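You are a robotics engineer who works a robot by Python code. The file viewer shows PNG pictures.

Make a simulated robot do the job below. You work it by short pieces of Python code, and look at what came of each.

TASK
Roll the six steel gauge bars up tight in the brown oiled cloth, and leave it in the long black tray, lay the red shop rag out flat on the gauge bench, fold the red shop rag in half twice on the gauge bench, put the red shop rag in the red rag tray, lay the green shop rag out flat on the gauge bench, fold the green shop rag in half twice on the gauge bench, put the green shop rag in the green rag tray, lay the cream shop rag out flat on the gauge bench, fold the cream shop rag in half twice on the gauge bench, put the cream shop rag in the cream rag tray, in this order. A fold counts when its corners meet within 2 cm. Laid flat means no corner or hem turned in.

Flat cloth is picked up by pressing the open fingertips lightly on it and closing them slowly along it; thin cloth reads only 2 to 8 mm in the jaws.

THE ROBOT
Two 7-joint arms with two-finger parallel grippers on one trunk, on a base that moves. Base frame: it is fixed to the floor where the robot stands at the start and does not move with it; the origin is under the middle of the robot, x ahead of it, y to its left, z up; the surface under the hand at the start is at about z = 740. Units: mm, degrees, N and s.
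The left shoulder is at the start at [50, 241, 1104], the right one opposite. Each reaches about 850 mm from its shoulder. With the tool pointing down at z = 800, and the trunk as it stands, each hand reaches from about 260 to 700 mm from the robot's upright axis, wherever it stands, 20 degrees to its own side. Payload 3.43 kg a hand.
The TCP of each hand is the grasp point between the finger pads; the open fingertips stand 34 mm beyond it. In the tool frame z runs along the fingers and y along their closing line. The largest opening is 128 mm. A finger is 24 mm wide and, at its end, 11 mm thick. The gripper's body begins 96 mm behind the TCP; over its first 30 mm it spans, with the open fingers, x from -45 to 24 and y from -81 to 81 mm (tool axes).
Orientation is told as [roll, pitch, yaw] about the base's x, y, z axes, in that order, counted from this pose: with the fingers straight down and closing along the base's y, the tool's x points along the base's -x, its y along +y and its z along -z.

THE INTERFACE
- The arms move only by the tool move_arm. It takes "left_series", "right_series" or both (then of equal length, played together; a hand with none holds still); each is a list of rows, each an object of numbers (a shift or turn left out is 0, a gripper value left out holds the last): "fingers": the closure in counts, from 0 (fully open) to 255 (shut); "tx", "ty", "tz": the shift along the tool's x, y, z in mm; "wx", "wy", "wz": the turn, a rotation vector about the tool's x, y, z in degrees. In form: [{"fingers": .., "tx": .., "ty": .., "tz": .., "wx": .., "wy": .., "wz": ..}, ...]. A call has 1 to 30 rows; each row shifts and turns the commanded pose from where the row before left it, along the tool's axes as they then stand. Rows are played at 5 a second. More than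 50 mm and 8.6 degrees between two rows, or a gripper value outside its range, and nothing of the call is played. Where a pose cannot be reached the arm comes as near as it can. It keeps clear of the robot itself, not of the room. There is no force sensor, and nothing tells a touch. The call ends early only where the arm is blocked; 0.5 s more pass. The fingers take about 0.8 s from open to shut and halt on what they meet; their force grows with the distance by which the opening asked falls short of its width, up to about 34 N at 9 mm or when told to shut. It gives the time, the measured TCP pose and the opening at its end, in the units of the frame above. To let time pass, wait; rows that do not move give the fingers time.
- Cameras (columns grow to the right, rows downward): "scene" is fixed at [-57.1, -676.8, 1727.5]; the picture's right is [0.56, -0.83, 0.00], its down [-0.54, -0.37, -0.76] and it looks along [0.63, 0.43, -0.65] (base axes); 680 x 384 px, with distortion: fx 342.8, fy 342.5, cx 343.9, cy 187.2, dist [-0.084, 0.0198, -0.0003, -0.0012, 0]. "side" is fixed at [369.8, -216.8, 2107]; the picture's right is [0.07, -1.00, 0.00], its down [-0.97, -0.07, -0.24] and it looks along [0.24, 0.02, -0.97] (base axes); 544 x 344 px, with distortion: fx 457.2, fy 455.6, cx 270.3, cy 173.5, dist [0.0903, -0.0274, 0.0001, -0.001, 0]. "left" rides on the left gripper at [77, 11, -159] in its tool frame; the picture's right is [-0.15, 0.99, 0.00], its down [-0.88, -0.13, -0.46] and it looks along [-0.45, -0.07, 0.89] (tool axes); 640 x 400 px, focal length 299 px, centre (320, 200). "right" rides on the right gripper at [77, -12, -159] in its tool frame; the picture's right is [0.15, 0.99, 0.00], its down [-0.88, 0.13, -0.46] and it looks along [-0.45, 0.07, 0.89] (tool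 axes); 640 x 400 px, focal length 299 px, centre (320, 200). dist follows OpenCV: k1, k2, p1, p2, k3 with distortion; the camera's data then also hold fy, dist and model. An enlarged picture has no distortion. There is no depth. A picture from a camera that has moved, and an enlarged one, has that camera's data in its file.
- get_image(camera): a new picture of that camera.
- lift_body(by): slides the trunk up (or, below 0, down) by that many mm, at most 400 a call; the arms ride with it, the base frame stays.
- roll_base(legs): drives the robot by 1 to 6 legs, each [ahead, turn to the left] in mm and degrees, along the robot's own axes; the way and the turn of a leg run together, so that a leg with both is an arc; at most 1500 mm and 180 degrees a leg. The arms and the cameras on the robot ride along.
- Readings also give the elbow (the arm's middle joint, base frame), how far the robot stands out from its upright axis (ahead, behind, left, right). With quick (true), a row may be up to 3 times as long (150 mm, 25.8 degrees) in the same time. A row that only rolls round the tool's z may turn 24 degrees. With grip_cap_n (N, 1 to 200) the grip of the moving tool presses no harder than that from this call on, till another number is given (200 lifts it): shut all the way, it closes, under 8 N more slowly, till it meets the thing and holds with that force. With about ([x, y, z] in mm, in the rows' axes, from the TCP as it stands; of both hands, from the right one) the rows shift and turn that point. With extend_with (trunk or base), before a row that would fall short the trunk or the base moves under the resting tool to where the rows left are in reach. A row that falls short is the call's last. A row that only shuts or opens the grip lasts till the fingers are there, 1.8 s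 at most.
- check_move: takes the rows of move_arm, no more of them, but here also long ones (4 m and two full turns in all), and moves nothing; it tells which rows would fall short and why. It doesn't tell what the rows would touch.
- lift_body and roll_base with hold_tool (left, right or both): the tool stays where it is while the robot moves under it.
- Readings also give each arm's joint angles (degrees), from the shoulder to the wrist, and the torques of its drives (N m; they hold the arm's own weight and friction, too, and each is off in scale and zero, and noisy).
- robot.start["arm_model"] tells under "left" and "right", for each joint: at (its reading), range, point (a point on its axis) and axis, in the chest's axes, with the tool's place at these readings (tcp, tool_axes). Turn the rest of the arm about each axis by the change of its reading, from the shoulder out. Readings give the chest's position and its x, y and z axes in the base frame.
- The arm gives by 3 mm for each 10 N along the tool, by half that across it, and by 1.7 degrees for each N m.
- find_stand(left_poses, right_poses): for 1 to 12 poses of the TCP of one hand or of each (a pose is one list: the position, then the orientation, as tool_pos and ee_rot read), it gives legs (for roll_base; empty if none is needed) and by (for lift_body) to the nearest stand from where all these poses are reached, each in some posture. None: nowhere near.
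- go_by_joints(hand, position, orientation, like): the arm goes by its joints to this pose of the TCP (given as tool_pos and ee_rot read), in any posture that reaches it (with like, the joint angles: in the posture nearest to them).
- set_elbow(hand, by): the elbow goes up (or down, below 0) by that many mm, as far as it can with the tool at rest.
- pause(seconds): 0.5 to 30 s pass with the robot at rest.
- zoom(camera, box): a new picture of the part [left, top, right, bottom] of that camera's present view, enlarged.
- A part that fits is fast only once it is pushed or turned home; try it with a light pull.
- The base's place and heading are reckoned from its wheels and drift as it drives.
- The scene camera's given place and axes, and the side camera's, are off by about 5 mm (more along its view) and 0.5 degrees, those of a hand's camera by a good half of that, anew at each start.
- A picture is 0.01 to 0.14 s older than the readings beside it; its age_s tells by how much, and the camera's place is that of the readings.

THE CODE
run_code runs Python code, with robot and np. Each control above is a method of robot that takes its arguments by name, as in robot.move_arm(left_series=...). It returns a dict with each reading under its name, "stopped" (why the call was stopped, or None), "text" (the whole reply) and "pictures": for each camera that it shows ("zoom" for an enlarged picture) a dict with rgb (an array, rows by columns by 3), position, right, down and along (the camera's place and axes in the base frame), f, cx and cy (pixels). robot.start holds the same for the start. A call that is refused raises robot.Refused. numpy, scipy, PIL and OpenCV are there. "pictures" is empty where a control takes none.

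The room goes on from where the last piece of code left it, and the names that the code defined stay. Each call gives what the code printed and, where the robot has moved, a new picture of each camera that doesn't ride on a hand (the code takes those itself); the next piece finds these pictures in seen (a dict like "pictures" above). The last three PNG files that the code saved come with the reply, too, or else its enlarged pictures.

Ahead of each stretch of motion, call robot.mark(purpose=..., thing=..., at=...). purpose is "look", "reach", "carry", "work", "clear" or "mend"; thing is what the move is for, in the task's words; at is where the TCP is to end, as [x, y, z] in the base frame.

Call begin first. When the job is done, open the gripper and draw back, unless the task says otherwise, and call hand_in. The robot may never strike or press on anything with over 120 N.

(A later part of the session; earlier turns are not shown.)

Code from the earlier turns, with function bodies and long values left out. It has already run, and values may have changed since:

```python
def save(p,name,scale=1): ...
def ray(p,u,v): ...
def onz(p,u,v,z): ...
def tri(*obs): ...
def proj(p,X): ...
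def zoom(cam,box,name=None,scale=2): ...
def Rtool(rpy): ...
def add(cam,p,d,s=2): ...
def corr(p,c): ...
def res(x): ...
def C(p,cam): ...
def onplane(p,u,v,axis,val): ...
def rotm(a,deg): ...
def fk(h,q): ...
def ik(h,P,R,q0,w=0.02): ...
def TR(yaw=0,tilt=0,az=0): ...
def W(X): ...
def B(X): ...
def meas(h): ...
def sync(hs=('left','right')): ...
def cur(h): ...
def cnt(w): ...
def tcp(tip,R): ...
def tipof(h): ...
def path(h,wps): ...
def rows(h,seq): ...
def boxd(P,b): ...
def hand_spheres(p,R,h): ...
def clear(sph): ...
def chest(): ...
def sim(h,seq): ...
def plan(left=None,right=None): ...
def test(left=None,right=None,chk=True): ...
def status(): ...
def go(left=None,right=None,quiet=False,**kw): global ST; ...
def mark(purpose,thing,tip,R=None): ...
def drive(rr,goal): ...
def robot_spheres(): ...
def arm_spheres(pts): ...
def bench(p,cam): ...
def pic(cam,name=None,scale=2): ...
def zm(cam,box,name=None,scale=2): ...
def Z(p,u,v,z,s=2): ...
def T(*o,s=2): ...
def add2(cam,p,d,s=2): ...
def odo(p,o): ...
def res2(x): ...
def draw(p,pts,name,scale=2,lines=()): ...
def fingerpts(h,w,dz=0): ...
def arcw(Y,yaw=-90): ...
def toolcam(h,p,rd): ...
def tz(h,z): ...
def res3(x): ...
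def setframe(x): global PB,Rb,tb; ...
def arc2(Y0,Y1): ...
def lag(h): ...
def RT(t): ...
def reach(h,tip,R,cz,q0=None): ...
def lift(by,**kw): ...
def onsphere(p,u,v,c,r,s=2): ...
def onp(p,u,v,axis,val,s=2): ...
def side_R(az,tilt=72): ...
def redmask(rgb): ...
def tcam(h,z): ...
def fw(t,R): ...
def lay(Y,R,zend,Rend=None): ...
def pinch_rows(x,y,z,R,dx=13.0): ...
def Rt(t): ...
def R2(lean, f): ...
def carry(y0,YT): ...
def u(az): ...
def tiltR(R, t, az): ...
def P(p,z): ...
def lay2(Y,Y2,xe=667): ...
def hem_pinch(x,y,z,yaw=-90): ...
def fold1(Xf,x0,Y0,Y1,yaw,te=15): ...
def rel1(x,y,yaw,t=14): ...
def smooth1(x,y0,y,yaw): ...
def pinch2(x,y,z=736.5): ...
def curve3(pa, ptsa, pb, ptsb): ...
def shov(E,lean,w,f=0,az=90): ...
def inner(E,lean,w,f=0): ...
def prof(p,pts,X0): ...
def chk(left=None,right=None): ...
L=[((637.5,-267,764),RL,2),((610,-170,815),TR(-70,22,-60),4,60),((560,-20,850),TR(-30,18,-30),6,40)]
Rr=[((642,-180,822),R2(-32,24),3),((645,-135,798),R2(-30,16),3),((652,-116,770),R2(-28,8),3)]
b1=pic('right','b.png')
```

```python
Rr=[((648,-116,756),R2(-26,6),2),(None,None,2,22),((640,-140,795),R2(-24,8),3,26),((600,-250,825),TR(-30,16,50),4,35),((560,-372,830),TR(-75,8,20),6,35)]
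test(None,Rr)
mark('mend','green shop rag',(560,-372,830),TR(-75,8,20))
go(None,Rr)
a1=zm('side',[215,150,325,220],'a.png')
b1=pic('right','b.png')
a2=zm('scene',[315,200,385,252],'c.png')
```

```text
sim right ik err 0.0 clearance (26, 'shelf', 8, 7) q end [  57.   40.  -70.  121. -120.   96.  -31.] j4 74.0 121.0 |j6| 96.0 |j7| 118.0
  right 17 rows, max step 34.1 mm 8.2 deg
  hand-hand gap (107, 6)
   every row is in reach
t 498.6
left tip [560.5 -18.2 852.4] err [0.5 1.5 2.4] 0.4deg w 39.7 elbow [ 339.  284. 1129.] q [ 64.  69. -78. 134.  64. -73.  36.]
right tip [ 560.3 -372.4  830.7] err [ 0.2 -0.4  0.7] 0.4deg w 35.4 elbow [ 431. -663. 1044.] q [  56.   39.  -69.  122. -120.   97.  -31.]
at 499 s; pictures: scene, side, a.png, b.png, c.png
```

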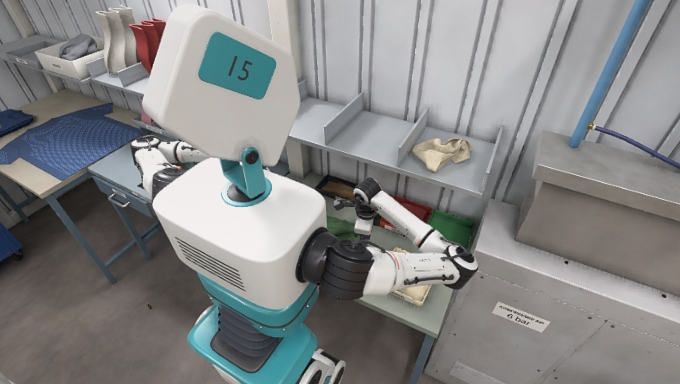

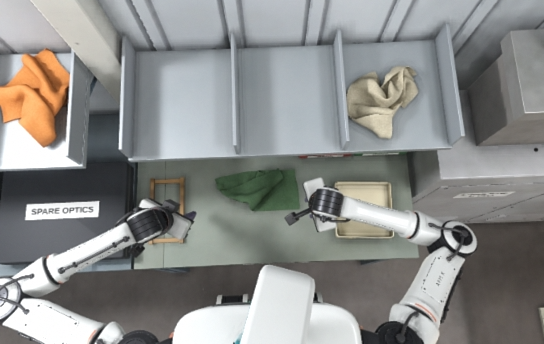

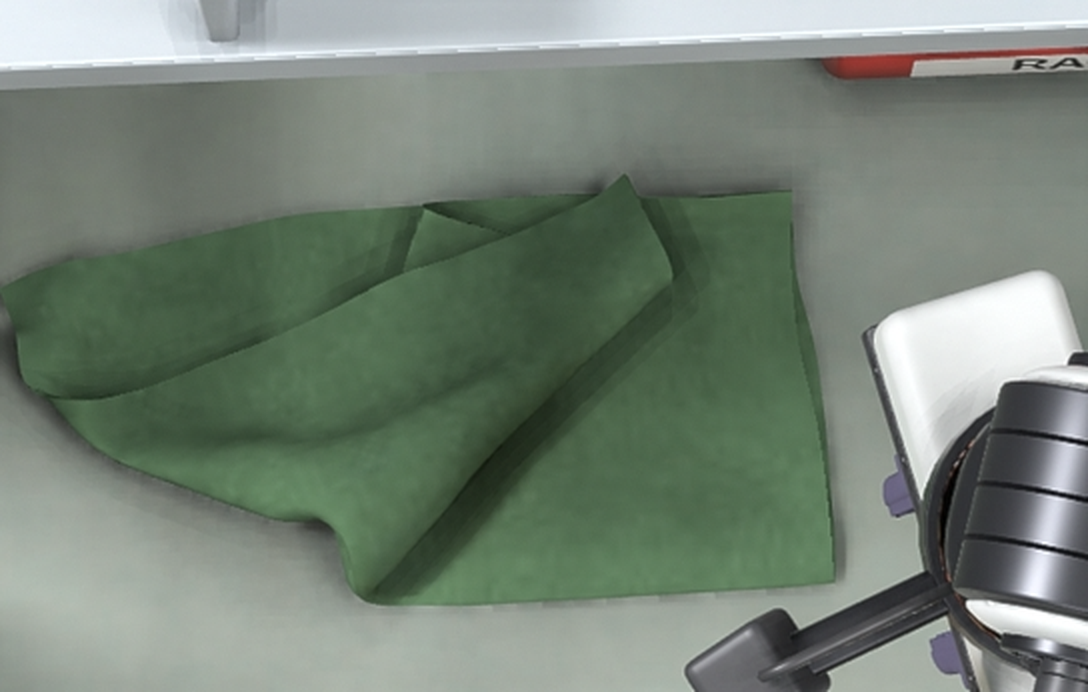

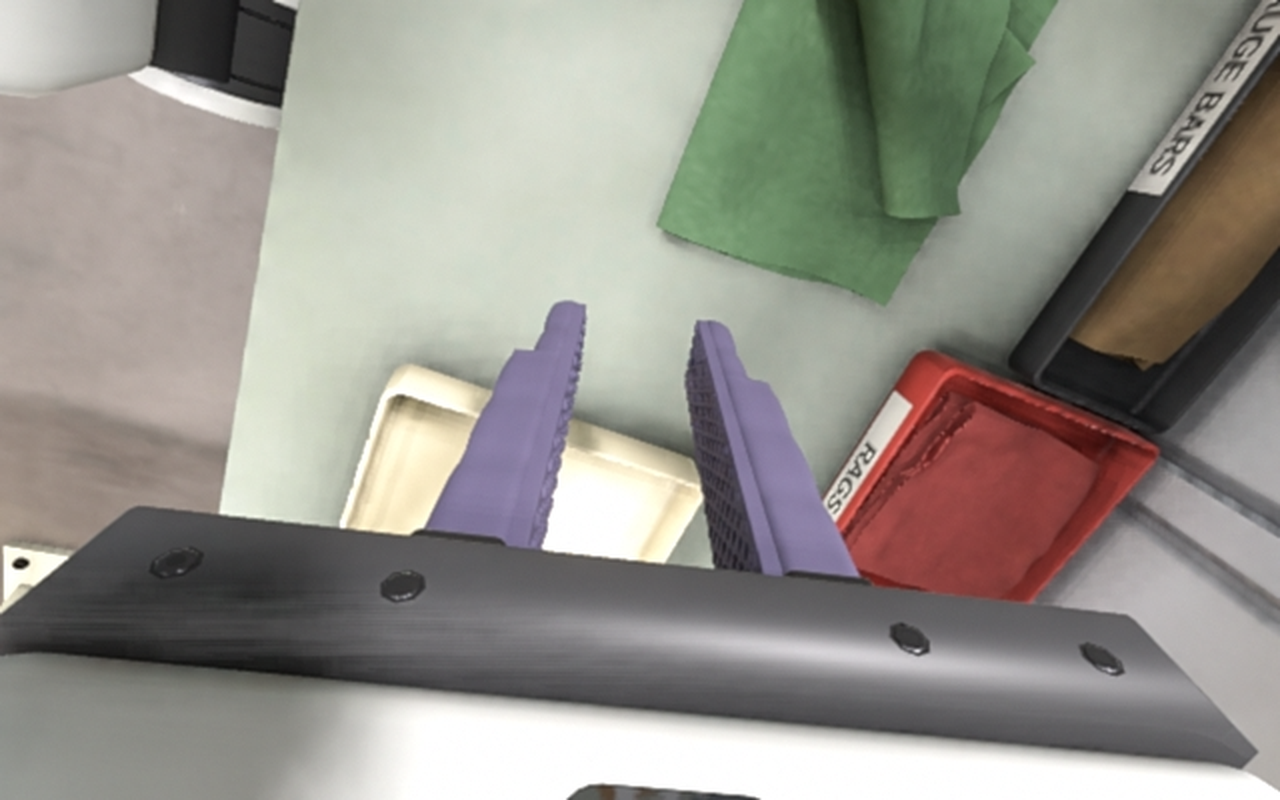

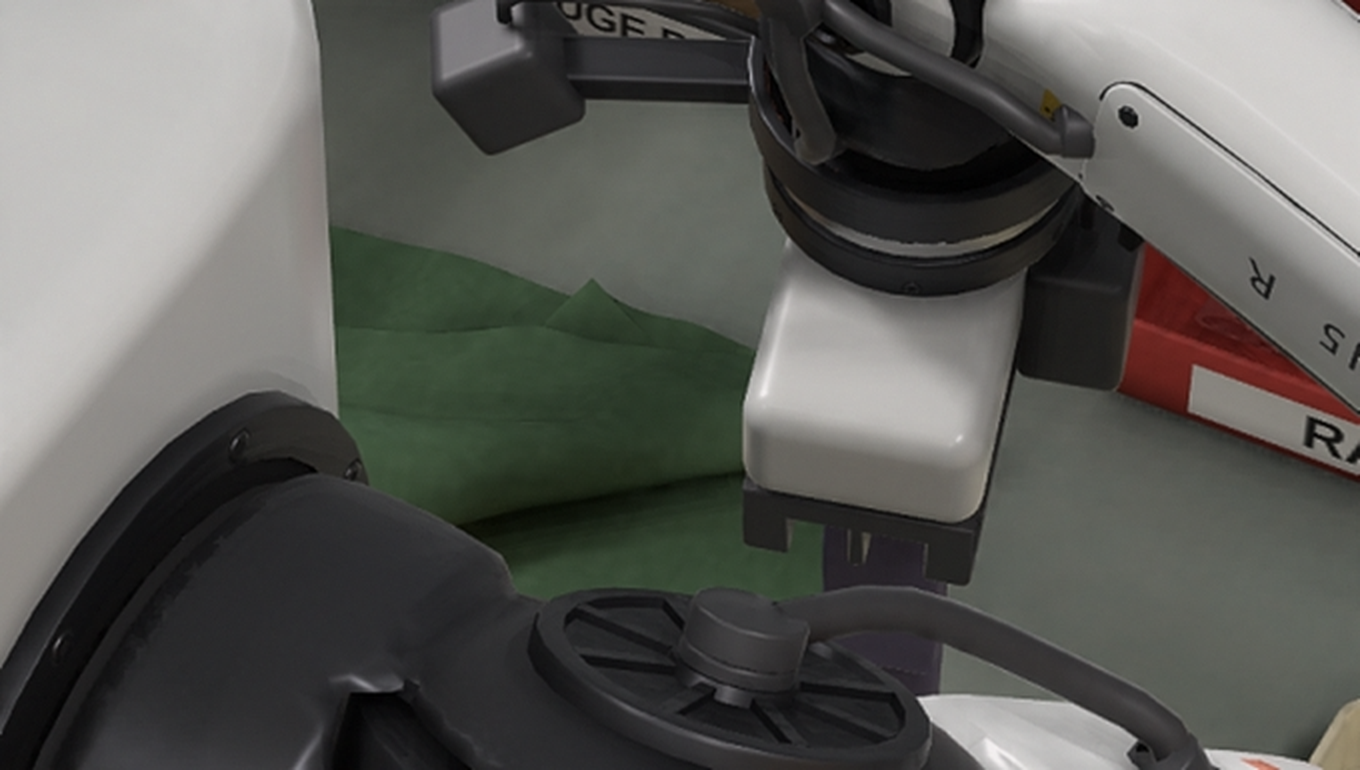

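```python
print('c3',T((a1,627,175),(b1,960,213)))
print('turn',T((a1,672,275),(b1,886,214)))
print('hinge',T((a1,426,204),(b1,1034,62)))
print('c2',T((a1,793,191),(b1,886,305)))
print("M'",T((a1,834,582),(b1,657,227)))
for nm,(a,b,z) in dict(c4=(2,290,745),G=(40,395,760),h1=(150,385,755),M=(250,346,753),h2=(405,272,753),S=(372,602,745),bump=(320,520,752),far4=(300,216,742)).items(): print(nm,Z(a1,a,b,z).round(1))
a3=zm('left',[130,170,340,300],'a.png')
a4=zm('side',[205,160,275,215],'b.png')
```

```text
c3 (array([ 702.2, -285.5,  751. ]), array([1.2, 1.2]))
turn (array([ 671. , -298.9,  744.9]), array([0.7, 0.7]))
hinge (array([ 694.1, -221.7,  752.3]), array([1.8, 1.8]))
c2 (array([ 697. , -337.8,  745. ]), array([1.1, 1.1]))
M' (array([ 575.7, -347. ,  721. ]), array([0.1, 0.1]))
c4 [674.2 -88.9 745. ]
G [ 636.7 -102.3  760. ]
h1 [ 639.7 -135.9  755. ]
M [ 651.4 -167.   753. ]
h2 [ 673.3 -215.9  753. ]
S [ 570.8 -202.5  745. ]
bump [ 595.8 -187.4  752. ]
far4 [ 695.4 -183.   742. ]
at 499 s; pictures: a.png, b.png
```

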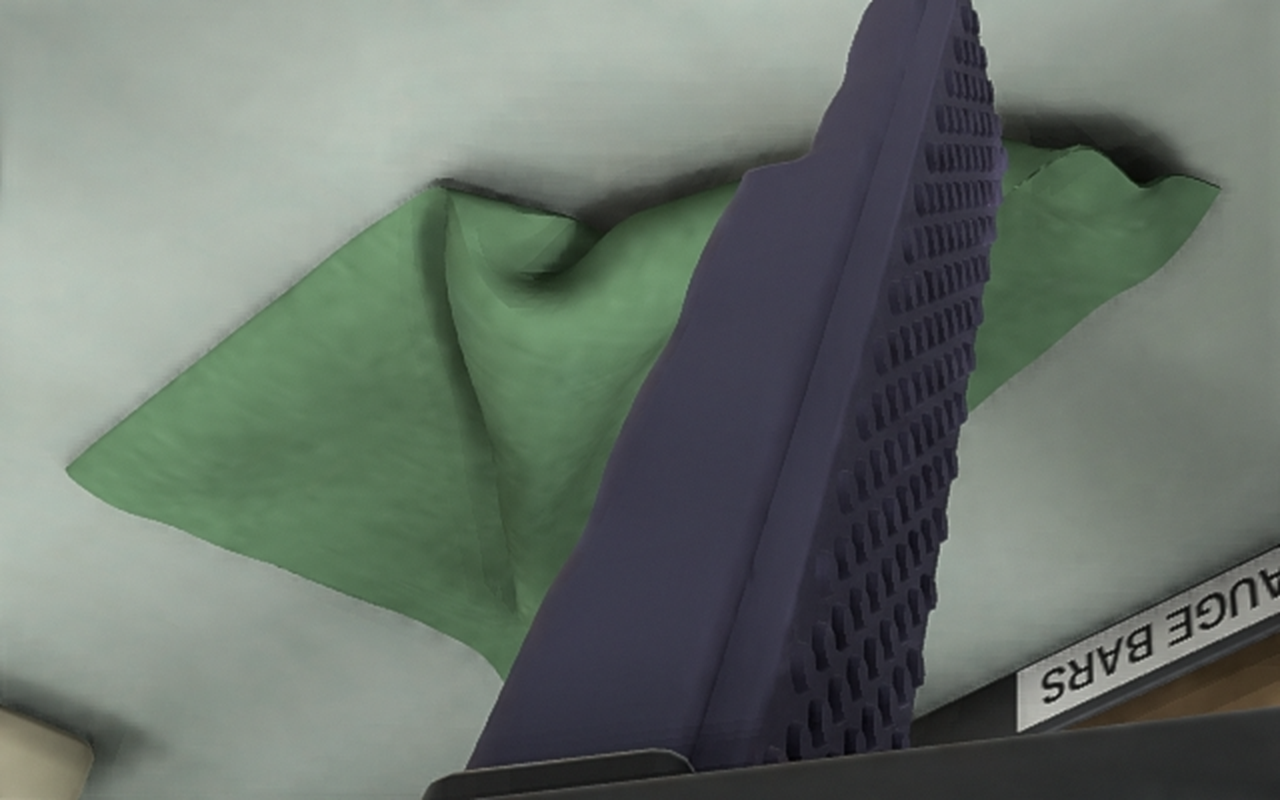

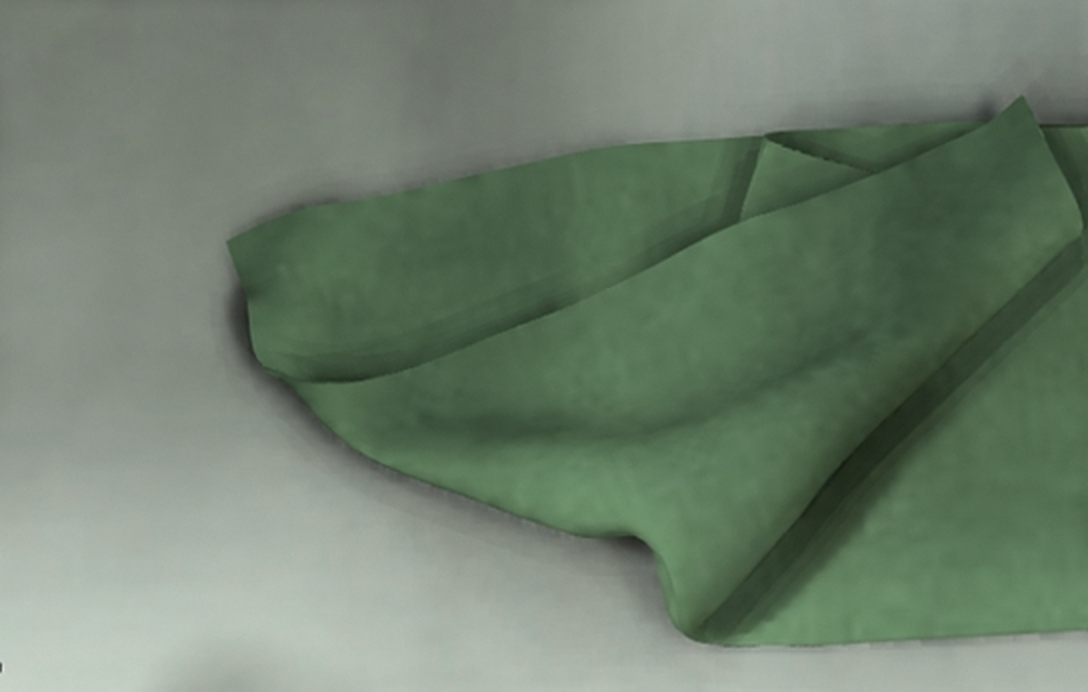

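```python
RP=TR(-90,22,90)
Rr=[((600,-335,800),TR(-88,18,75),4,80),((635,-317,768),RP,4,96),((635,-317,744),RP,4),(None,None,1)]
def two(A,B,z,t=0):
    A=np.array(A,float);B=np.array(B,float);d=A-B;a=np.degrees(np.arctan2(d[1],d[0]))%360
    C=(A+B)/2;return ((C[0],C[1],z),TR(a-270,t,a+180))
A0,B0=(642.6,-188),(680.2,-275.3)
L=[((590,-110,825),TR(-90,10,-30),8,70),(*two((635,-180),(675,-266),790,2),9,84),(*two(A0,B0,765,1.2),2),(*two(A0,B0,740.8,1.2),4),(None,None,1)]
test(L,Rr)
```

```text
sim left ik err 0.0 clearance (-9, 'shelf', 28, 14) q end [ 72.   9. -94.  70.  75. -76. -93.] j4 70.0 132.0 |j6| 81.0 |j7| 93.0
 sim right ik err 0.0 clearance (29, 'shelf', 8, 4) q end [  47.   32.  -63.   89. -110.   74.  -44.] j4 89.0 119.0 |j6| 93.0 |j7| 44.0
  left 24 rows, max step 17.7 mm 7.6 deg
  right 24 rows, max step 17.4 mm 5.1 deg
  hand-hand gap (24, 16)
   every row is in reach
at 499 s; pictures: scene, side
```

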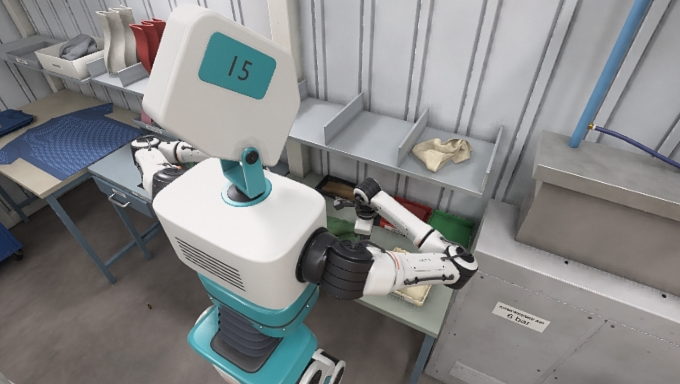

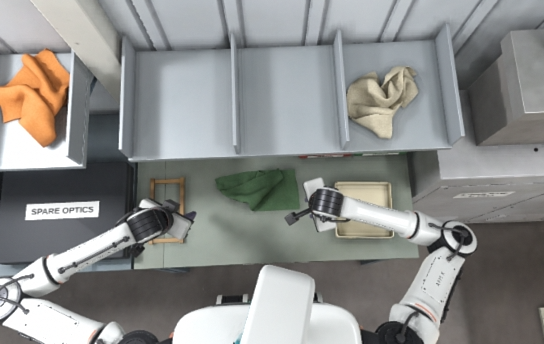

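```python
L=[((575,-110,810),TR(-90,12,-10),8,70),((618,-200,778),fw(8,TR(-140,0,0)),7,84),(*two(A0,B0,764,1.2),4),(*two(A0,B0,740.8,1.2),4),(None,None,1)]
test(L,Rr)
```

```text
sim left ik err 0.0 clearance (10, 'shelf', 26, 18) q end [ 72.   9. -95.  70.  76. -75. -92.] j4 70.0 133.0 |j6| 83.0 |j7| 92.0
 sim right ik err 0.0 clearance (29, 'shelf', 8, 4) q end [  47.   32.  -63.   89. -110.   74.  -44.] j4 89.0 119.0 |j6| 93.0 |j7| 44.0
  left 24 rows, max step 18.8 mm 7.6 deg
  right 24 rows, max step 17.4 mm 5.1 deg
  hand-hand gap (23, 16)
   every row is in reach
at 499 s; pictures: scene, side
```

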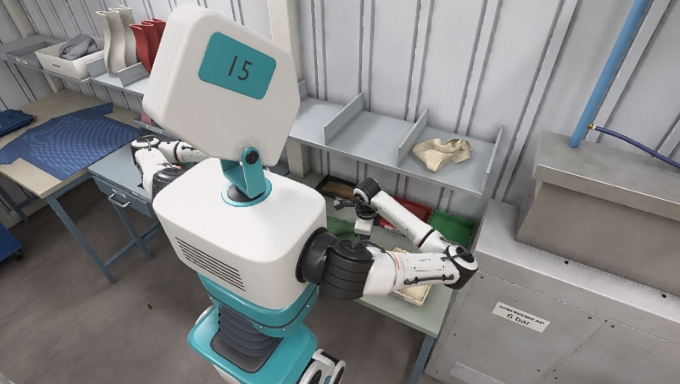

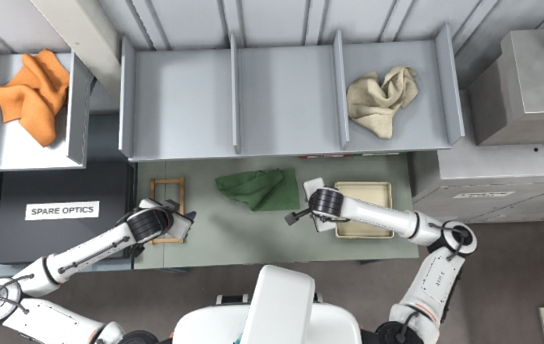

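```python
mark('mend','green shop rag',*two(A0,B0,740.8,1.2))
go(L,Rr)
a1=zm('side',[215,150,325,220],'a.png')
a3=pic('left','b.png')
b1=pic('right','c.png')
```

```text
t 503.5
left tip [ 661.4 -230.1  744.1] err [-0.   1.4  3.3] 0.4deg w 83.8 elbow [ 518.   27. 1088.] q [ 73.   9. -96.  70.  77. -75. -92.]
right tip [ 635.2 -316.2  747.3] err [0.2 0.8 3.3] 0.1deg w 95.6 elbow [ 424. -632. 1006.] q [  48.   32.  -63.   89. -110.   74.  -44.]
at 504 s; pictures: scene, side, a.png, b.png, c.png
```

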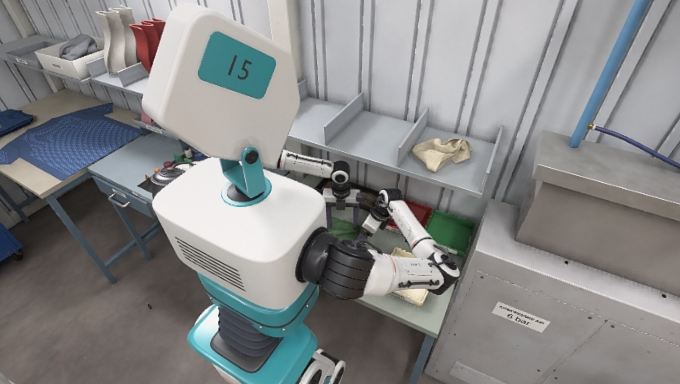

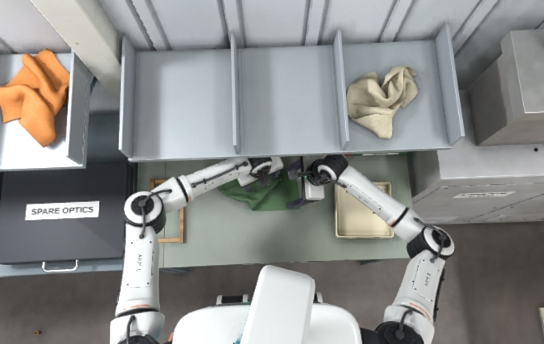

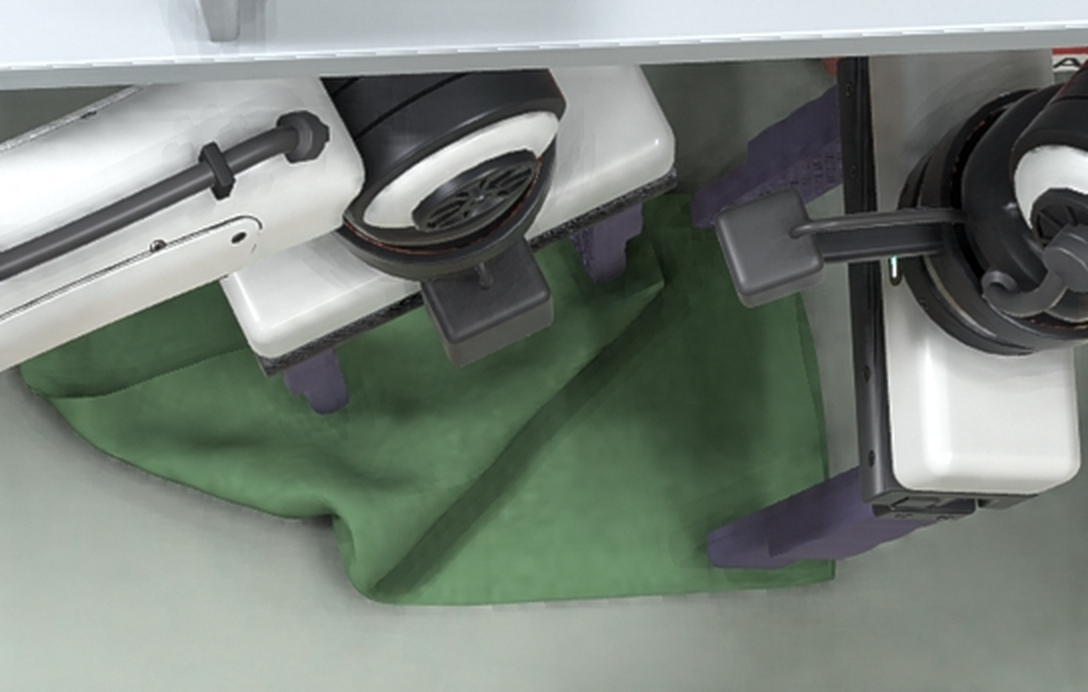

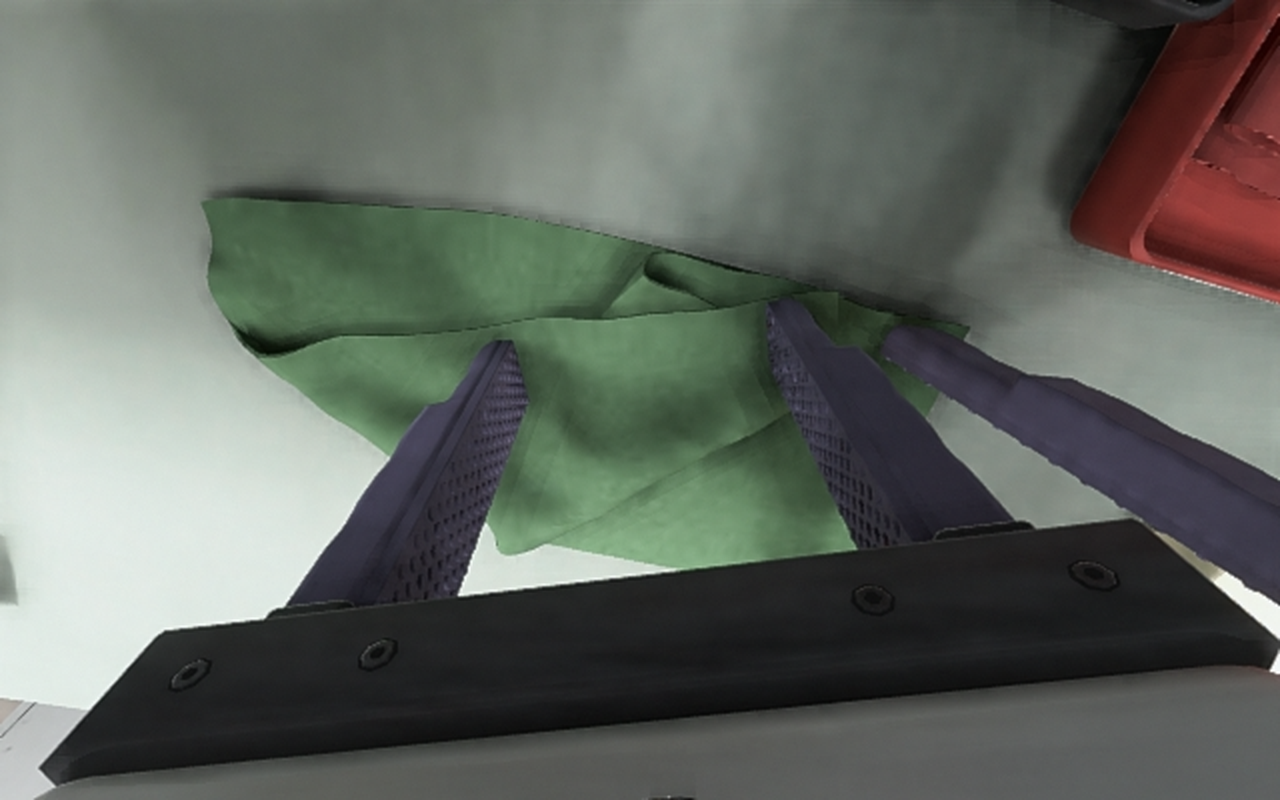

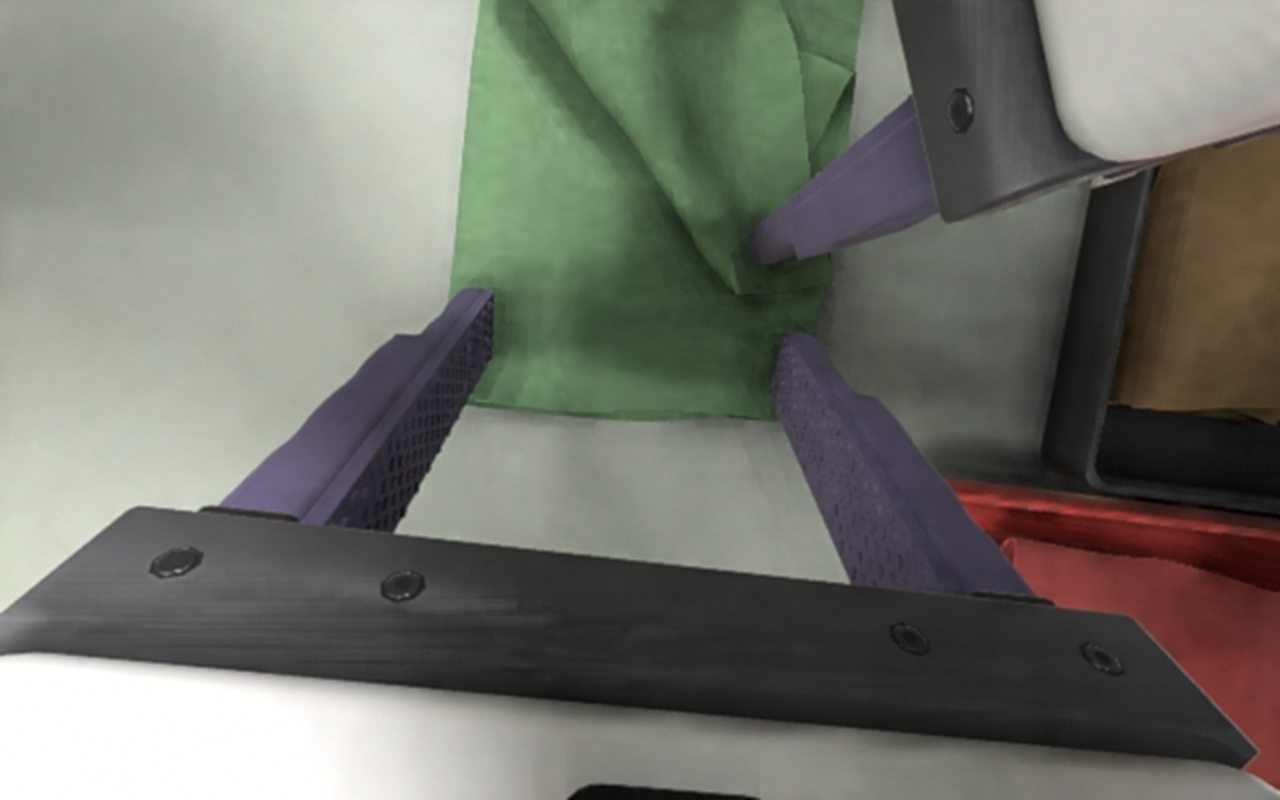

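```python
L=[(*two((634.6,-162),(686,-242),740.8,1.2),3),(*two((617,-140.5),(683,-208.5),740.4,0.5),3),(*two((603,-130),(681.5,-183),740.0,0),2)]
test(L,None,chk=False)
mark('mend','green shop rag',*two((603,-130),(681.5,-183),740.0,0))
go(L,None)
a1=zm('side',[205,150,325,220],'a.png')
a3=pic('left','b.png')
b1=pic('right','c.png')
```

```text
sim left ik err 0.0 clearance (26, 'shelf', 25, 0) q end [ 72.  22. -95.  83.  74. -76. -60.] j4 71.0 83.0 |j6| 76.0 |j7| 90.0
  left 8 rows, max step 11.4 mm 5.9 deg
  hand-hand gap (43, 0)
t 505.5
left tip [ 642.8 -157.3  743.7] err [ 0.2 -0.7  3.7] 0.6deg w 83.9 elbow [ 499.   99. 1085.] q [ 71.  22. -94.  84.  73. -77. -59.]
right tip [ 635.2 -316.2  747.3] err [0.2 0.7 3.3] 0.1deg w 95.6 elbow [ 424. -632. 1006.] q [  48.   32.  -63.   89. -110.   74.  -44.]
at 506 s; pictures: scene, side, a.png, b.png, c.png
```

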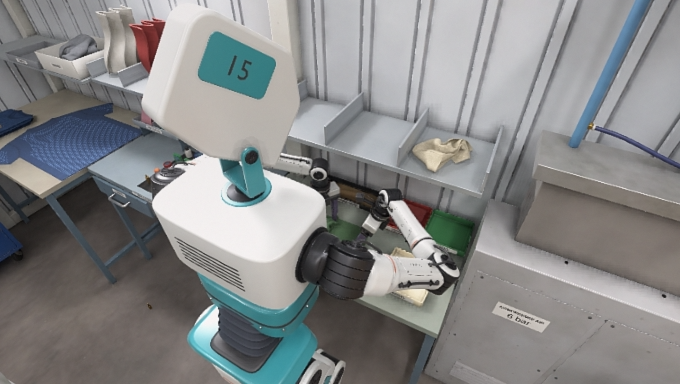

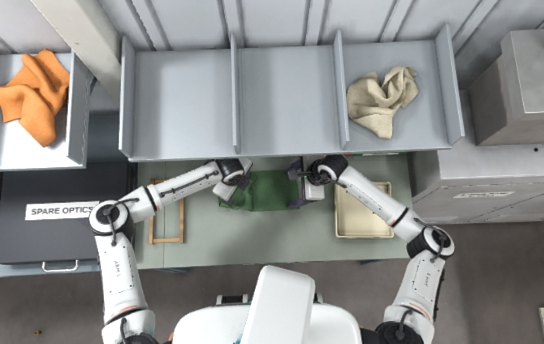

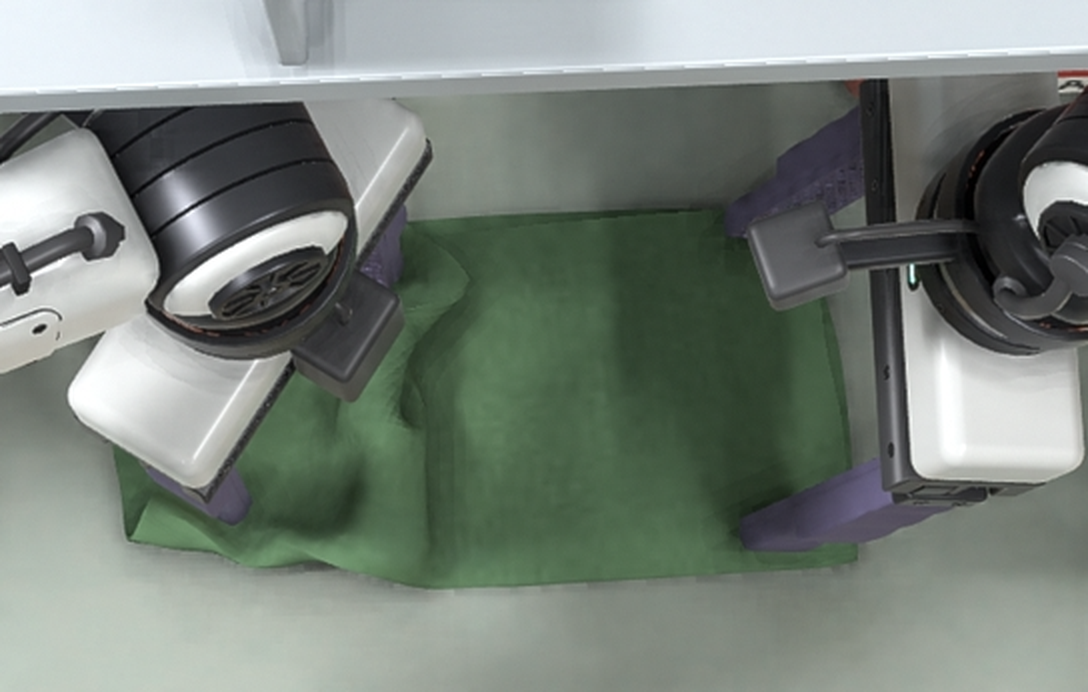

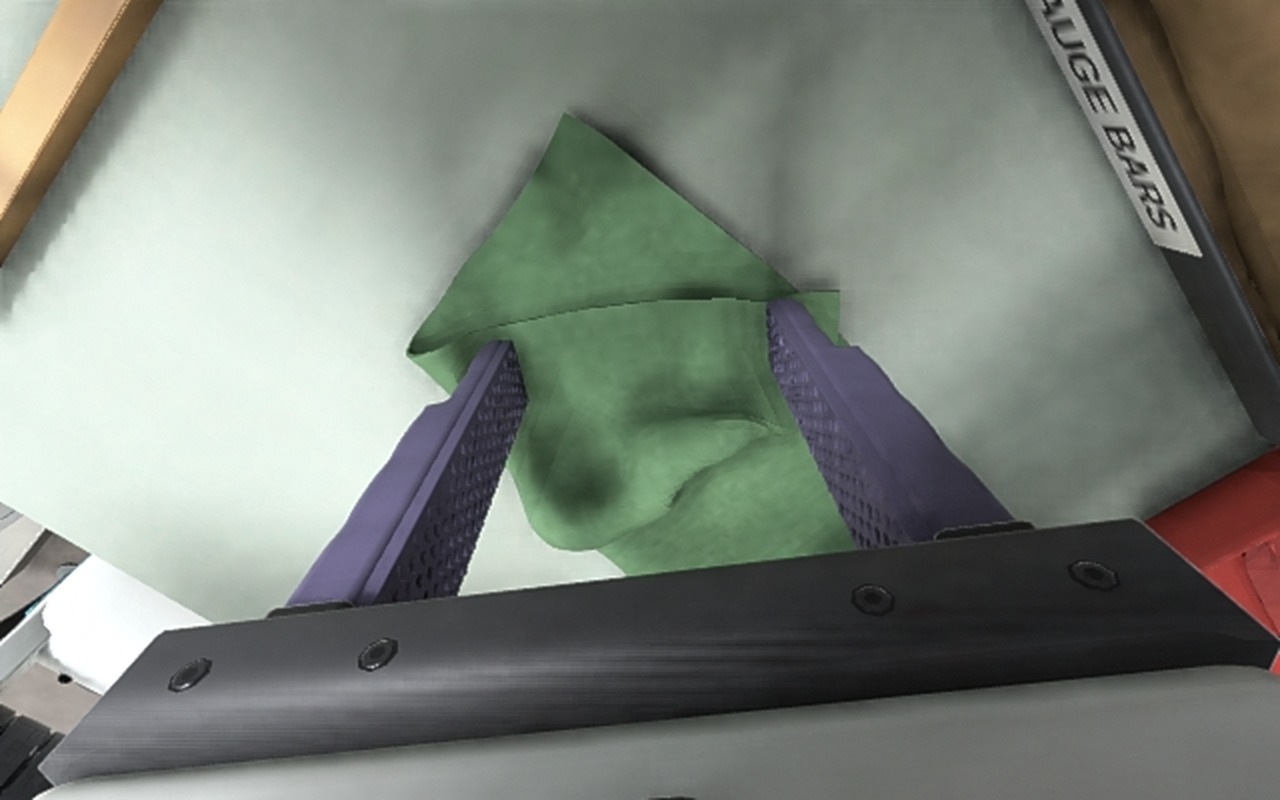

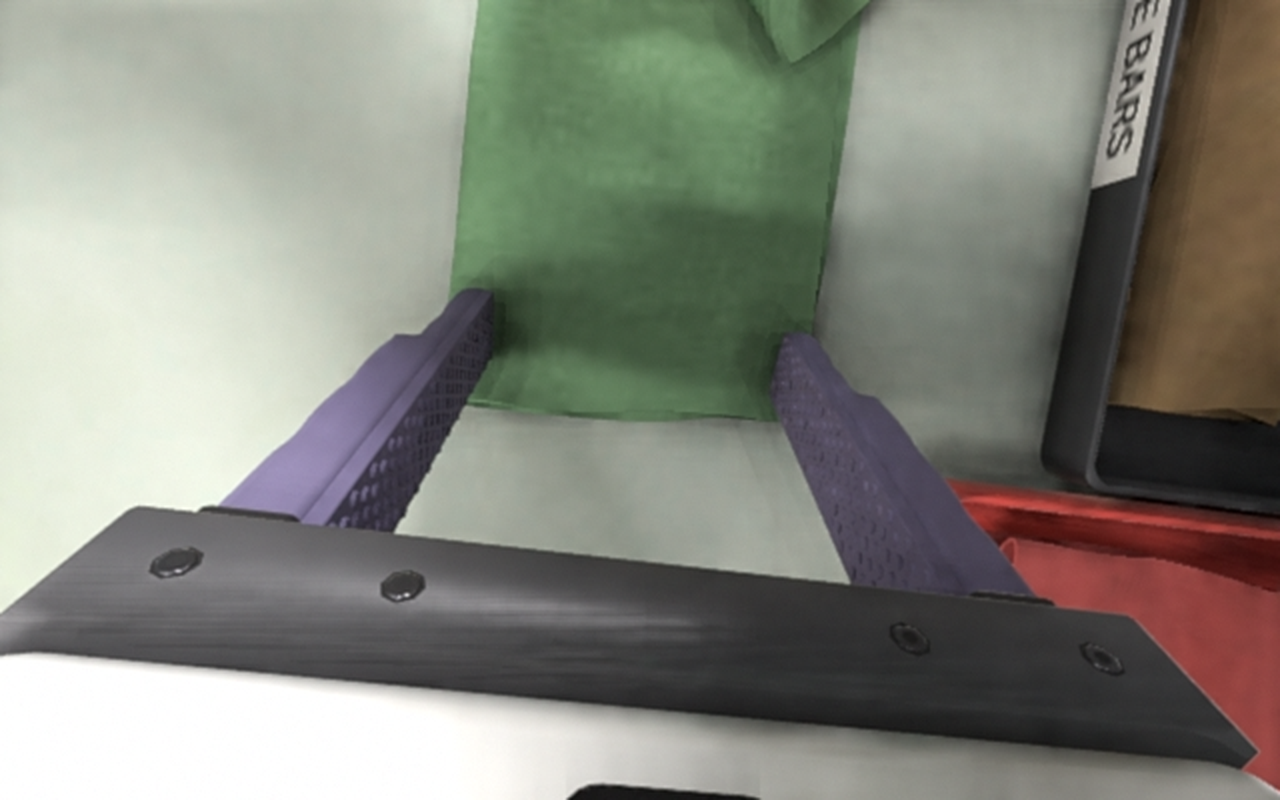

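```python
print('c4',Z(a3,566,113,743).round(1),'tip',Z(a3,407,353,748).round(1),Z(a1,128,541,748).round(1),'c3',Z(a3,839,291,745).round(1),'far4',Z(a3,700,215,741.5).round(1),Z(a3,795,290,741.5).round(1))
for q in [(200,553),(250,568),(330,570),(430,588)]: print(Z(a1,*q,746).round(1))
```

```text
c4 [675.5 -87.2 743. ] tip [ 584.3 -102.4  748. ] [ 588.  -101.7  748. ] c3 [ 703.9 -184.4  745. ] far4 [ 685.7 -135.8  741.5] [ 693.5 -175.8  741.5]
[ 583.4 -125.6  746. ]
[ 577.7 -142.3  746. ]
[ 576. -169.  746.]
[ 568.6 -202.3  746. ]
at 506 s; pictures: none, as the robot has not moved
```

```python
L=[(*two((591,-124),(678,-161),740,0),2),(*two((577,-119),(671,-132),740,0),3),(*two((565.6,-118),(659.5,-101.5),740,0),3),(None,None,1)]
test(L,None,chk=False)
mark('mend','green shop rag',*two((565.6,-118),(659.5,-101.5),740,0))
go(L,None)
a1=zm('side',[205,150,325,220],'a.png')
a3=pic('left','b.png')
a2=zm('scene',[315,200,385,252],'c.png')
```

```text
sim left ik err 0.0 clearance (38, 'shelf', 26, 0) q end [ 67.  32. -91.  95.  69. -79. -15.] j4 85.0 95.0 |j6| 79.0 |j7| 54.0
  left 9 rows, max step 8.8 mm 5.9 deg
  hand-hand gap (102, 0)
t 507.5
left tip [ 612.5 -109.5  743.3] err [-0.2  0.1  3.3] 0.3deg w 83.8 elbow [ 474.  148. 1080.] q [ 68.  32. -91.  95.  69. -79. -14.]
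right tip [ 635.2 -316.2  747.3] err [0.3 0.7 3.3] 0.1deg w 95.5 elbow [ 424. -632. 1006.] q [  48.   32.  -63.   89. -110.   74.  -44.]
at 508 s; pictures: scene, side, a.png, b.png, c.png
```

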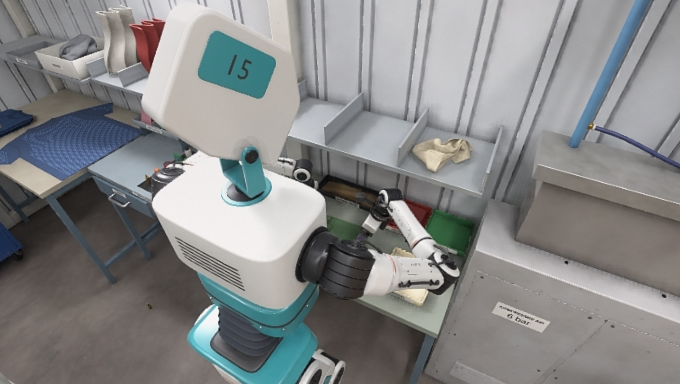

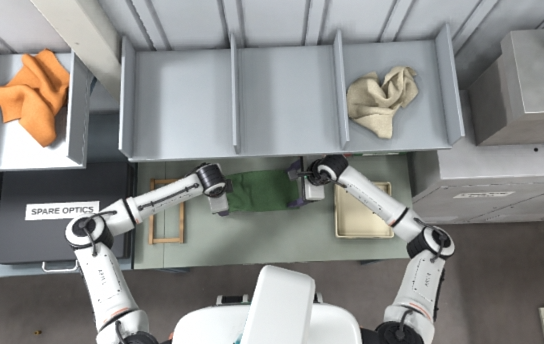

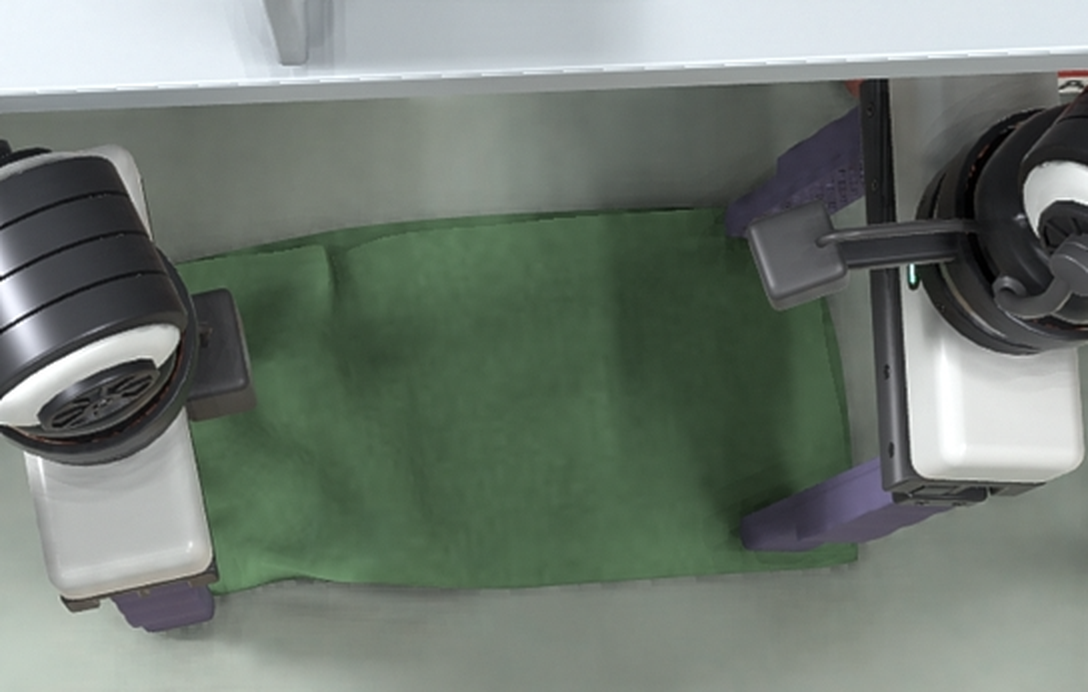

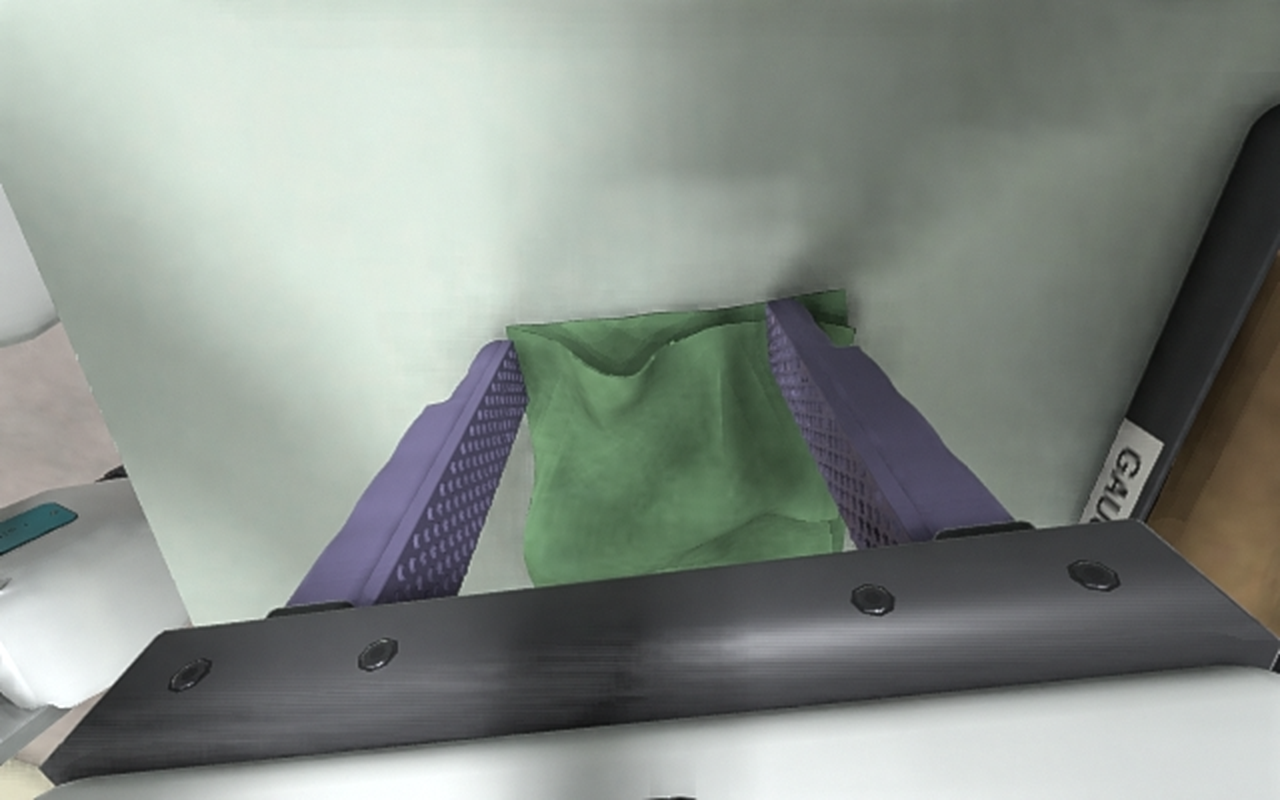

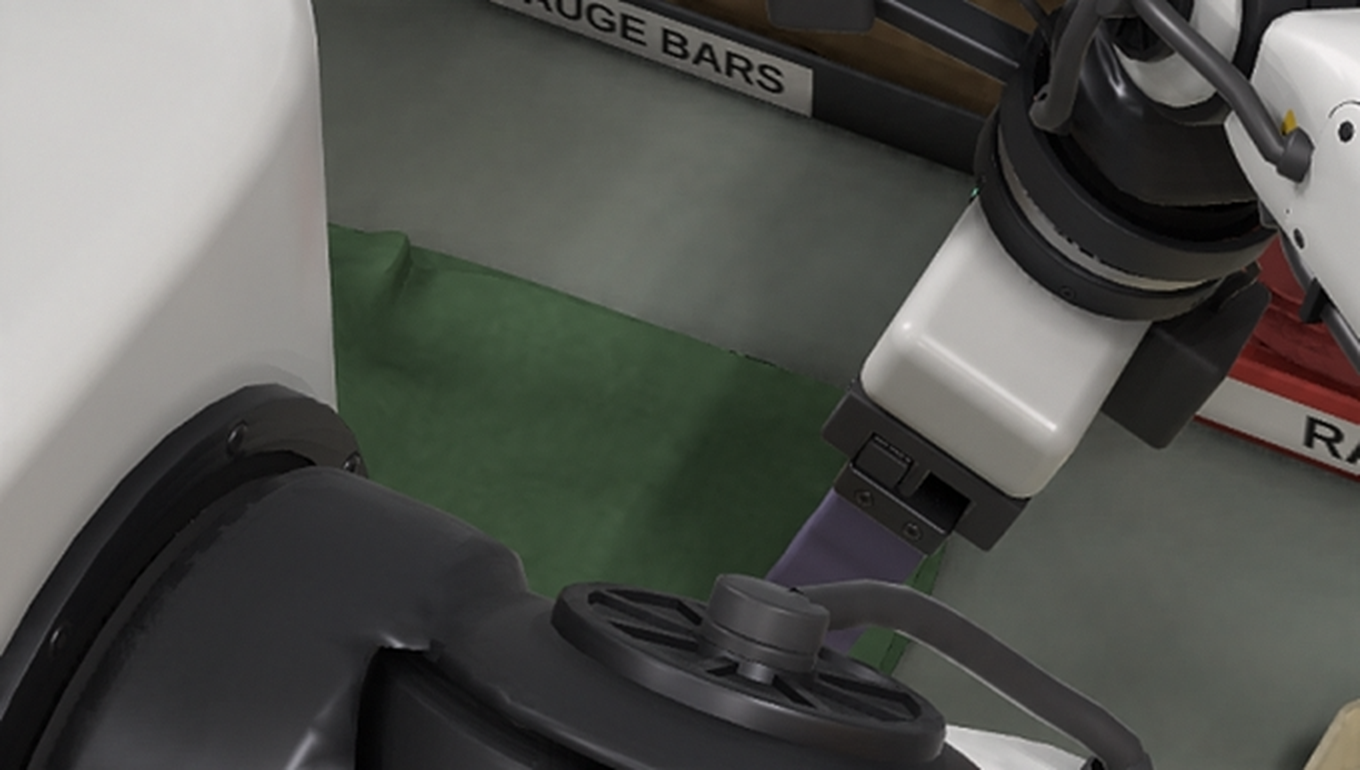

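```python
a3=zm('left',[235,130,445,300],'a.png')
p=pic('left','b.png')
for nm,(a,b,z) in dict(c4=(846,290,742),c3=(857,330,745),tip=(507,326,744),hump=(620,375,760),nearE=(530,520,744),ridge=(838,520,750)).items(): print(nm,Z(p,a,b,z).round(1))
```

```text
c4 [678.7 -86.5 742. ]
c3 [683.6 -99.2 745. ]
tip [ 566.6 -100.4  744. ]
hump [ 604.9 -110.4  760. ]
nearE [ 569.2 -181.3  744. ]
ridge [ 688.5 -174.4  750. ]
at 508 s; pictures: a.png, b.png
```

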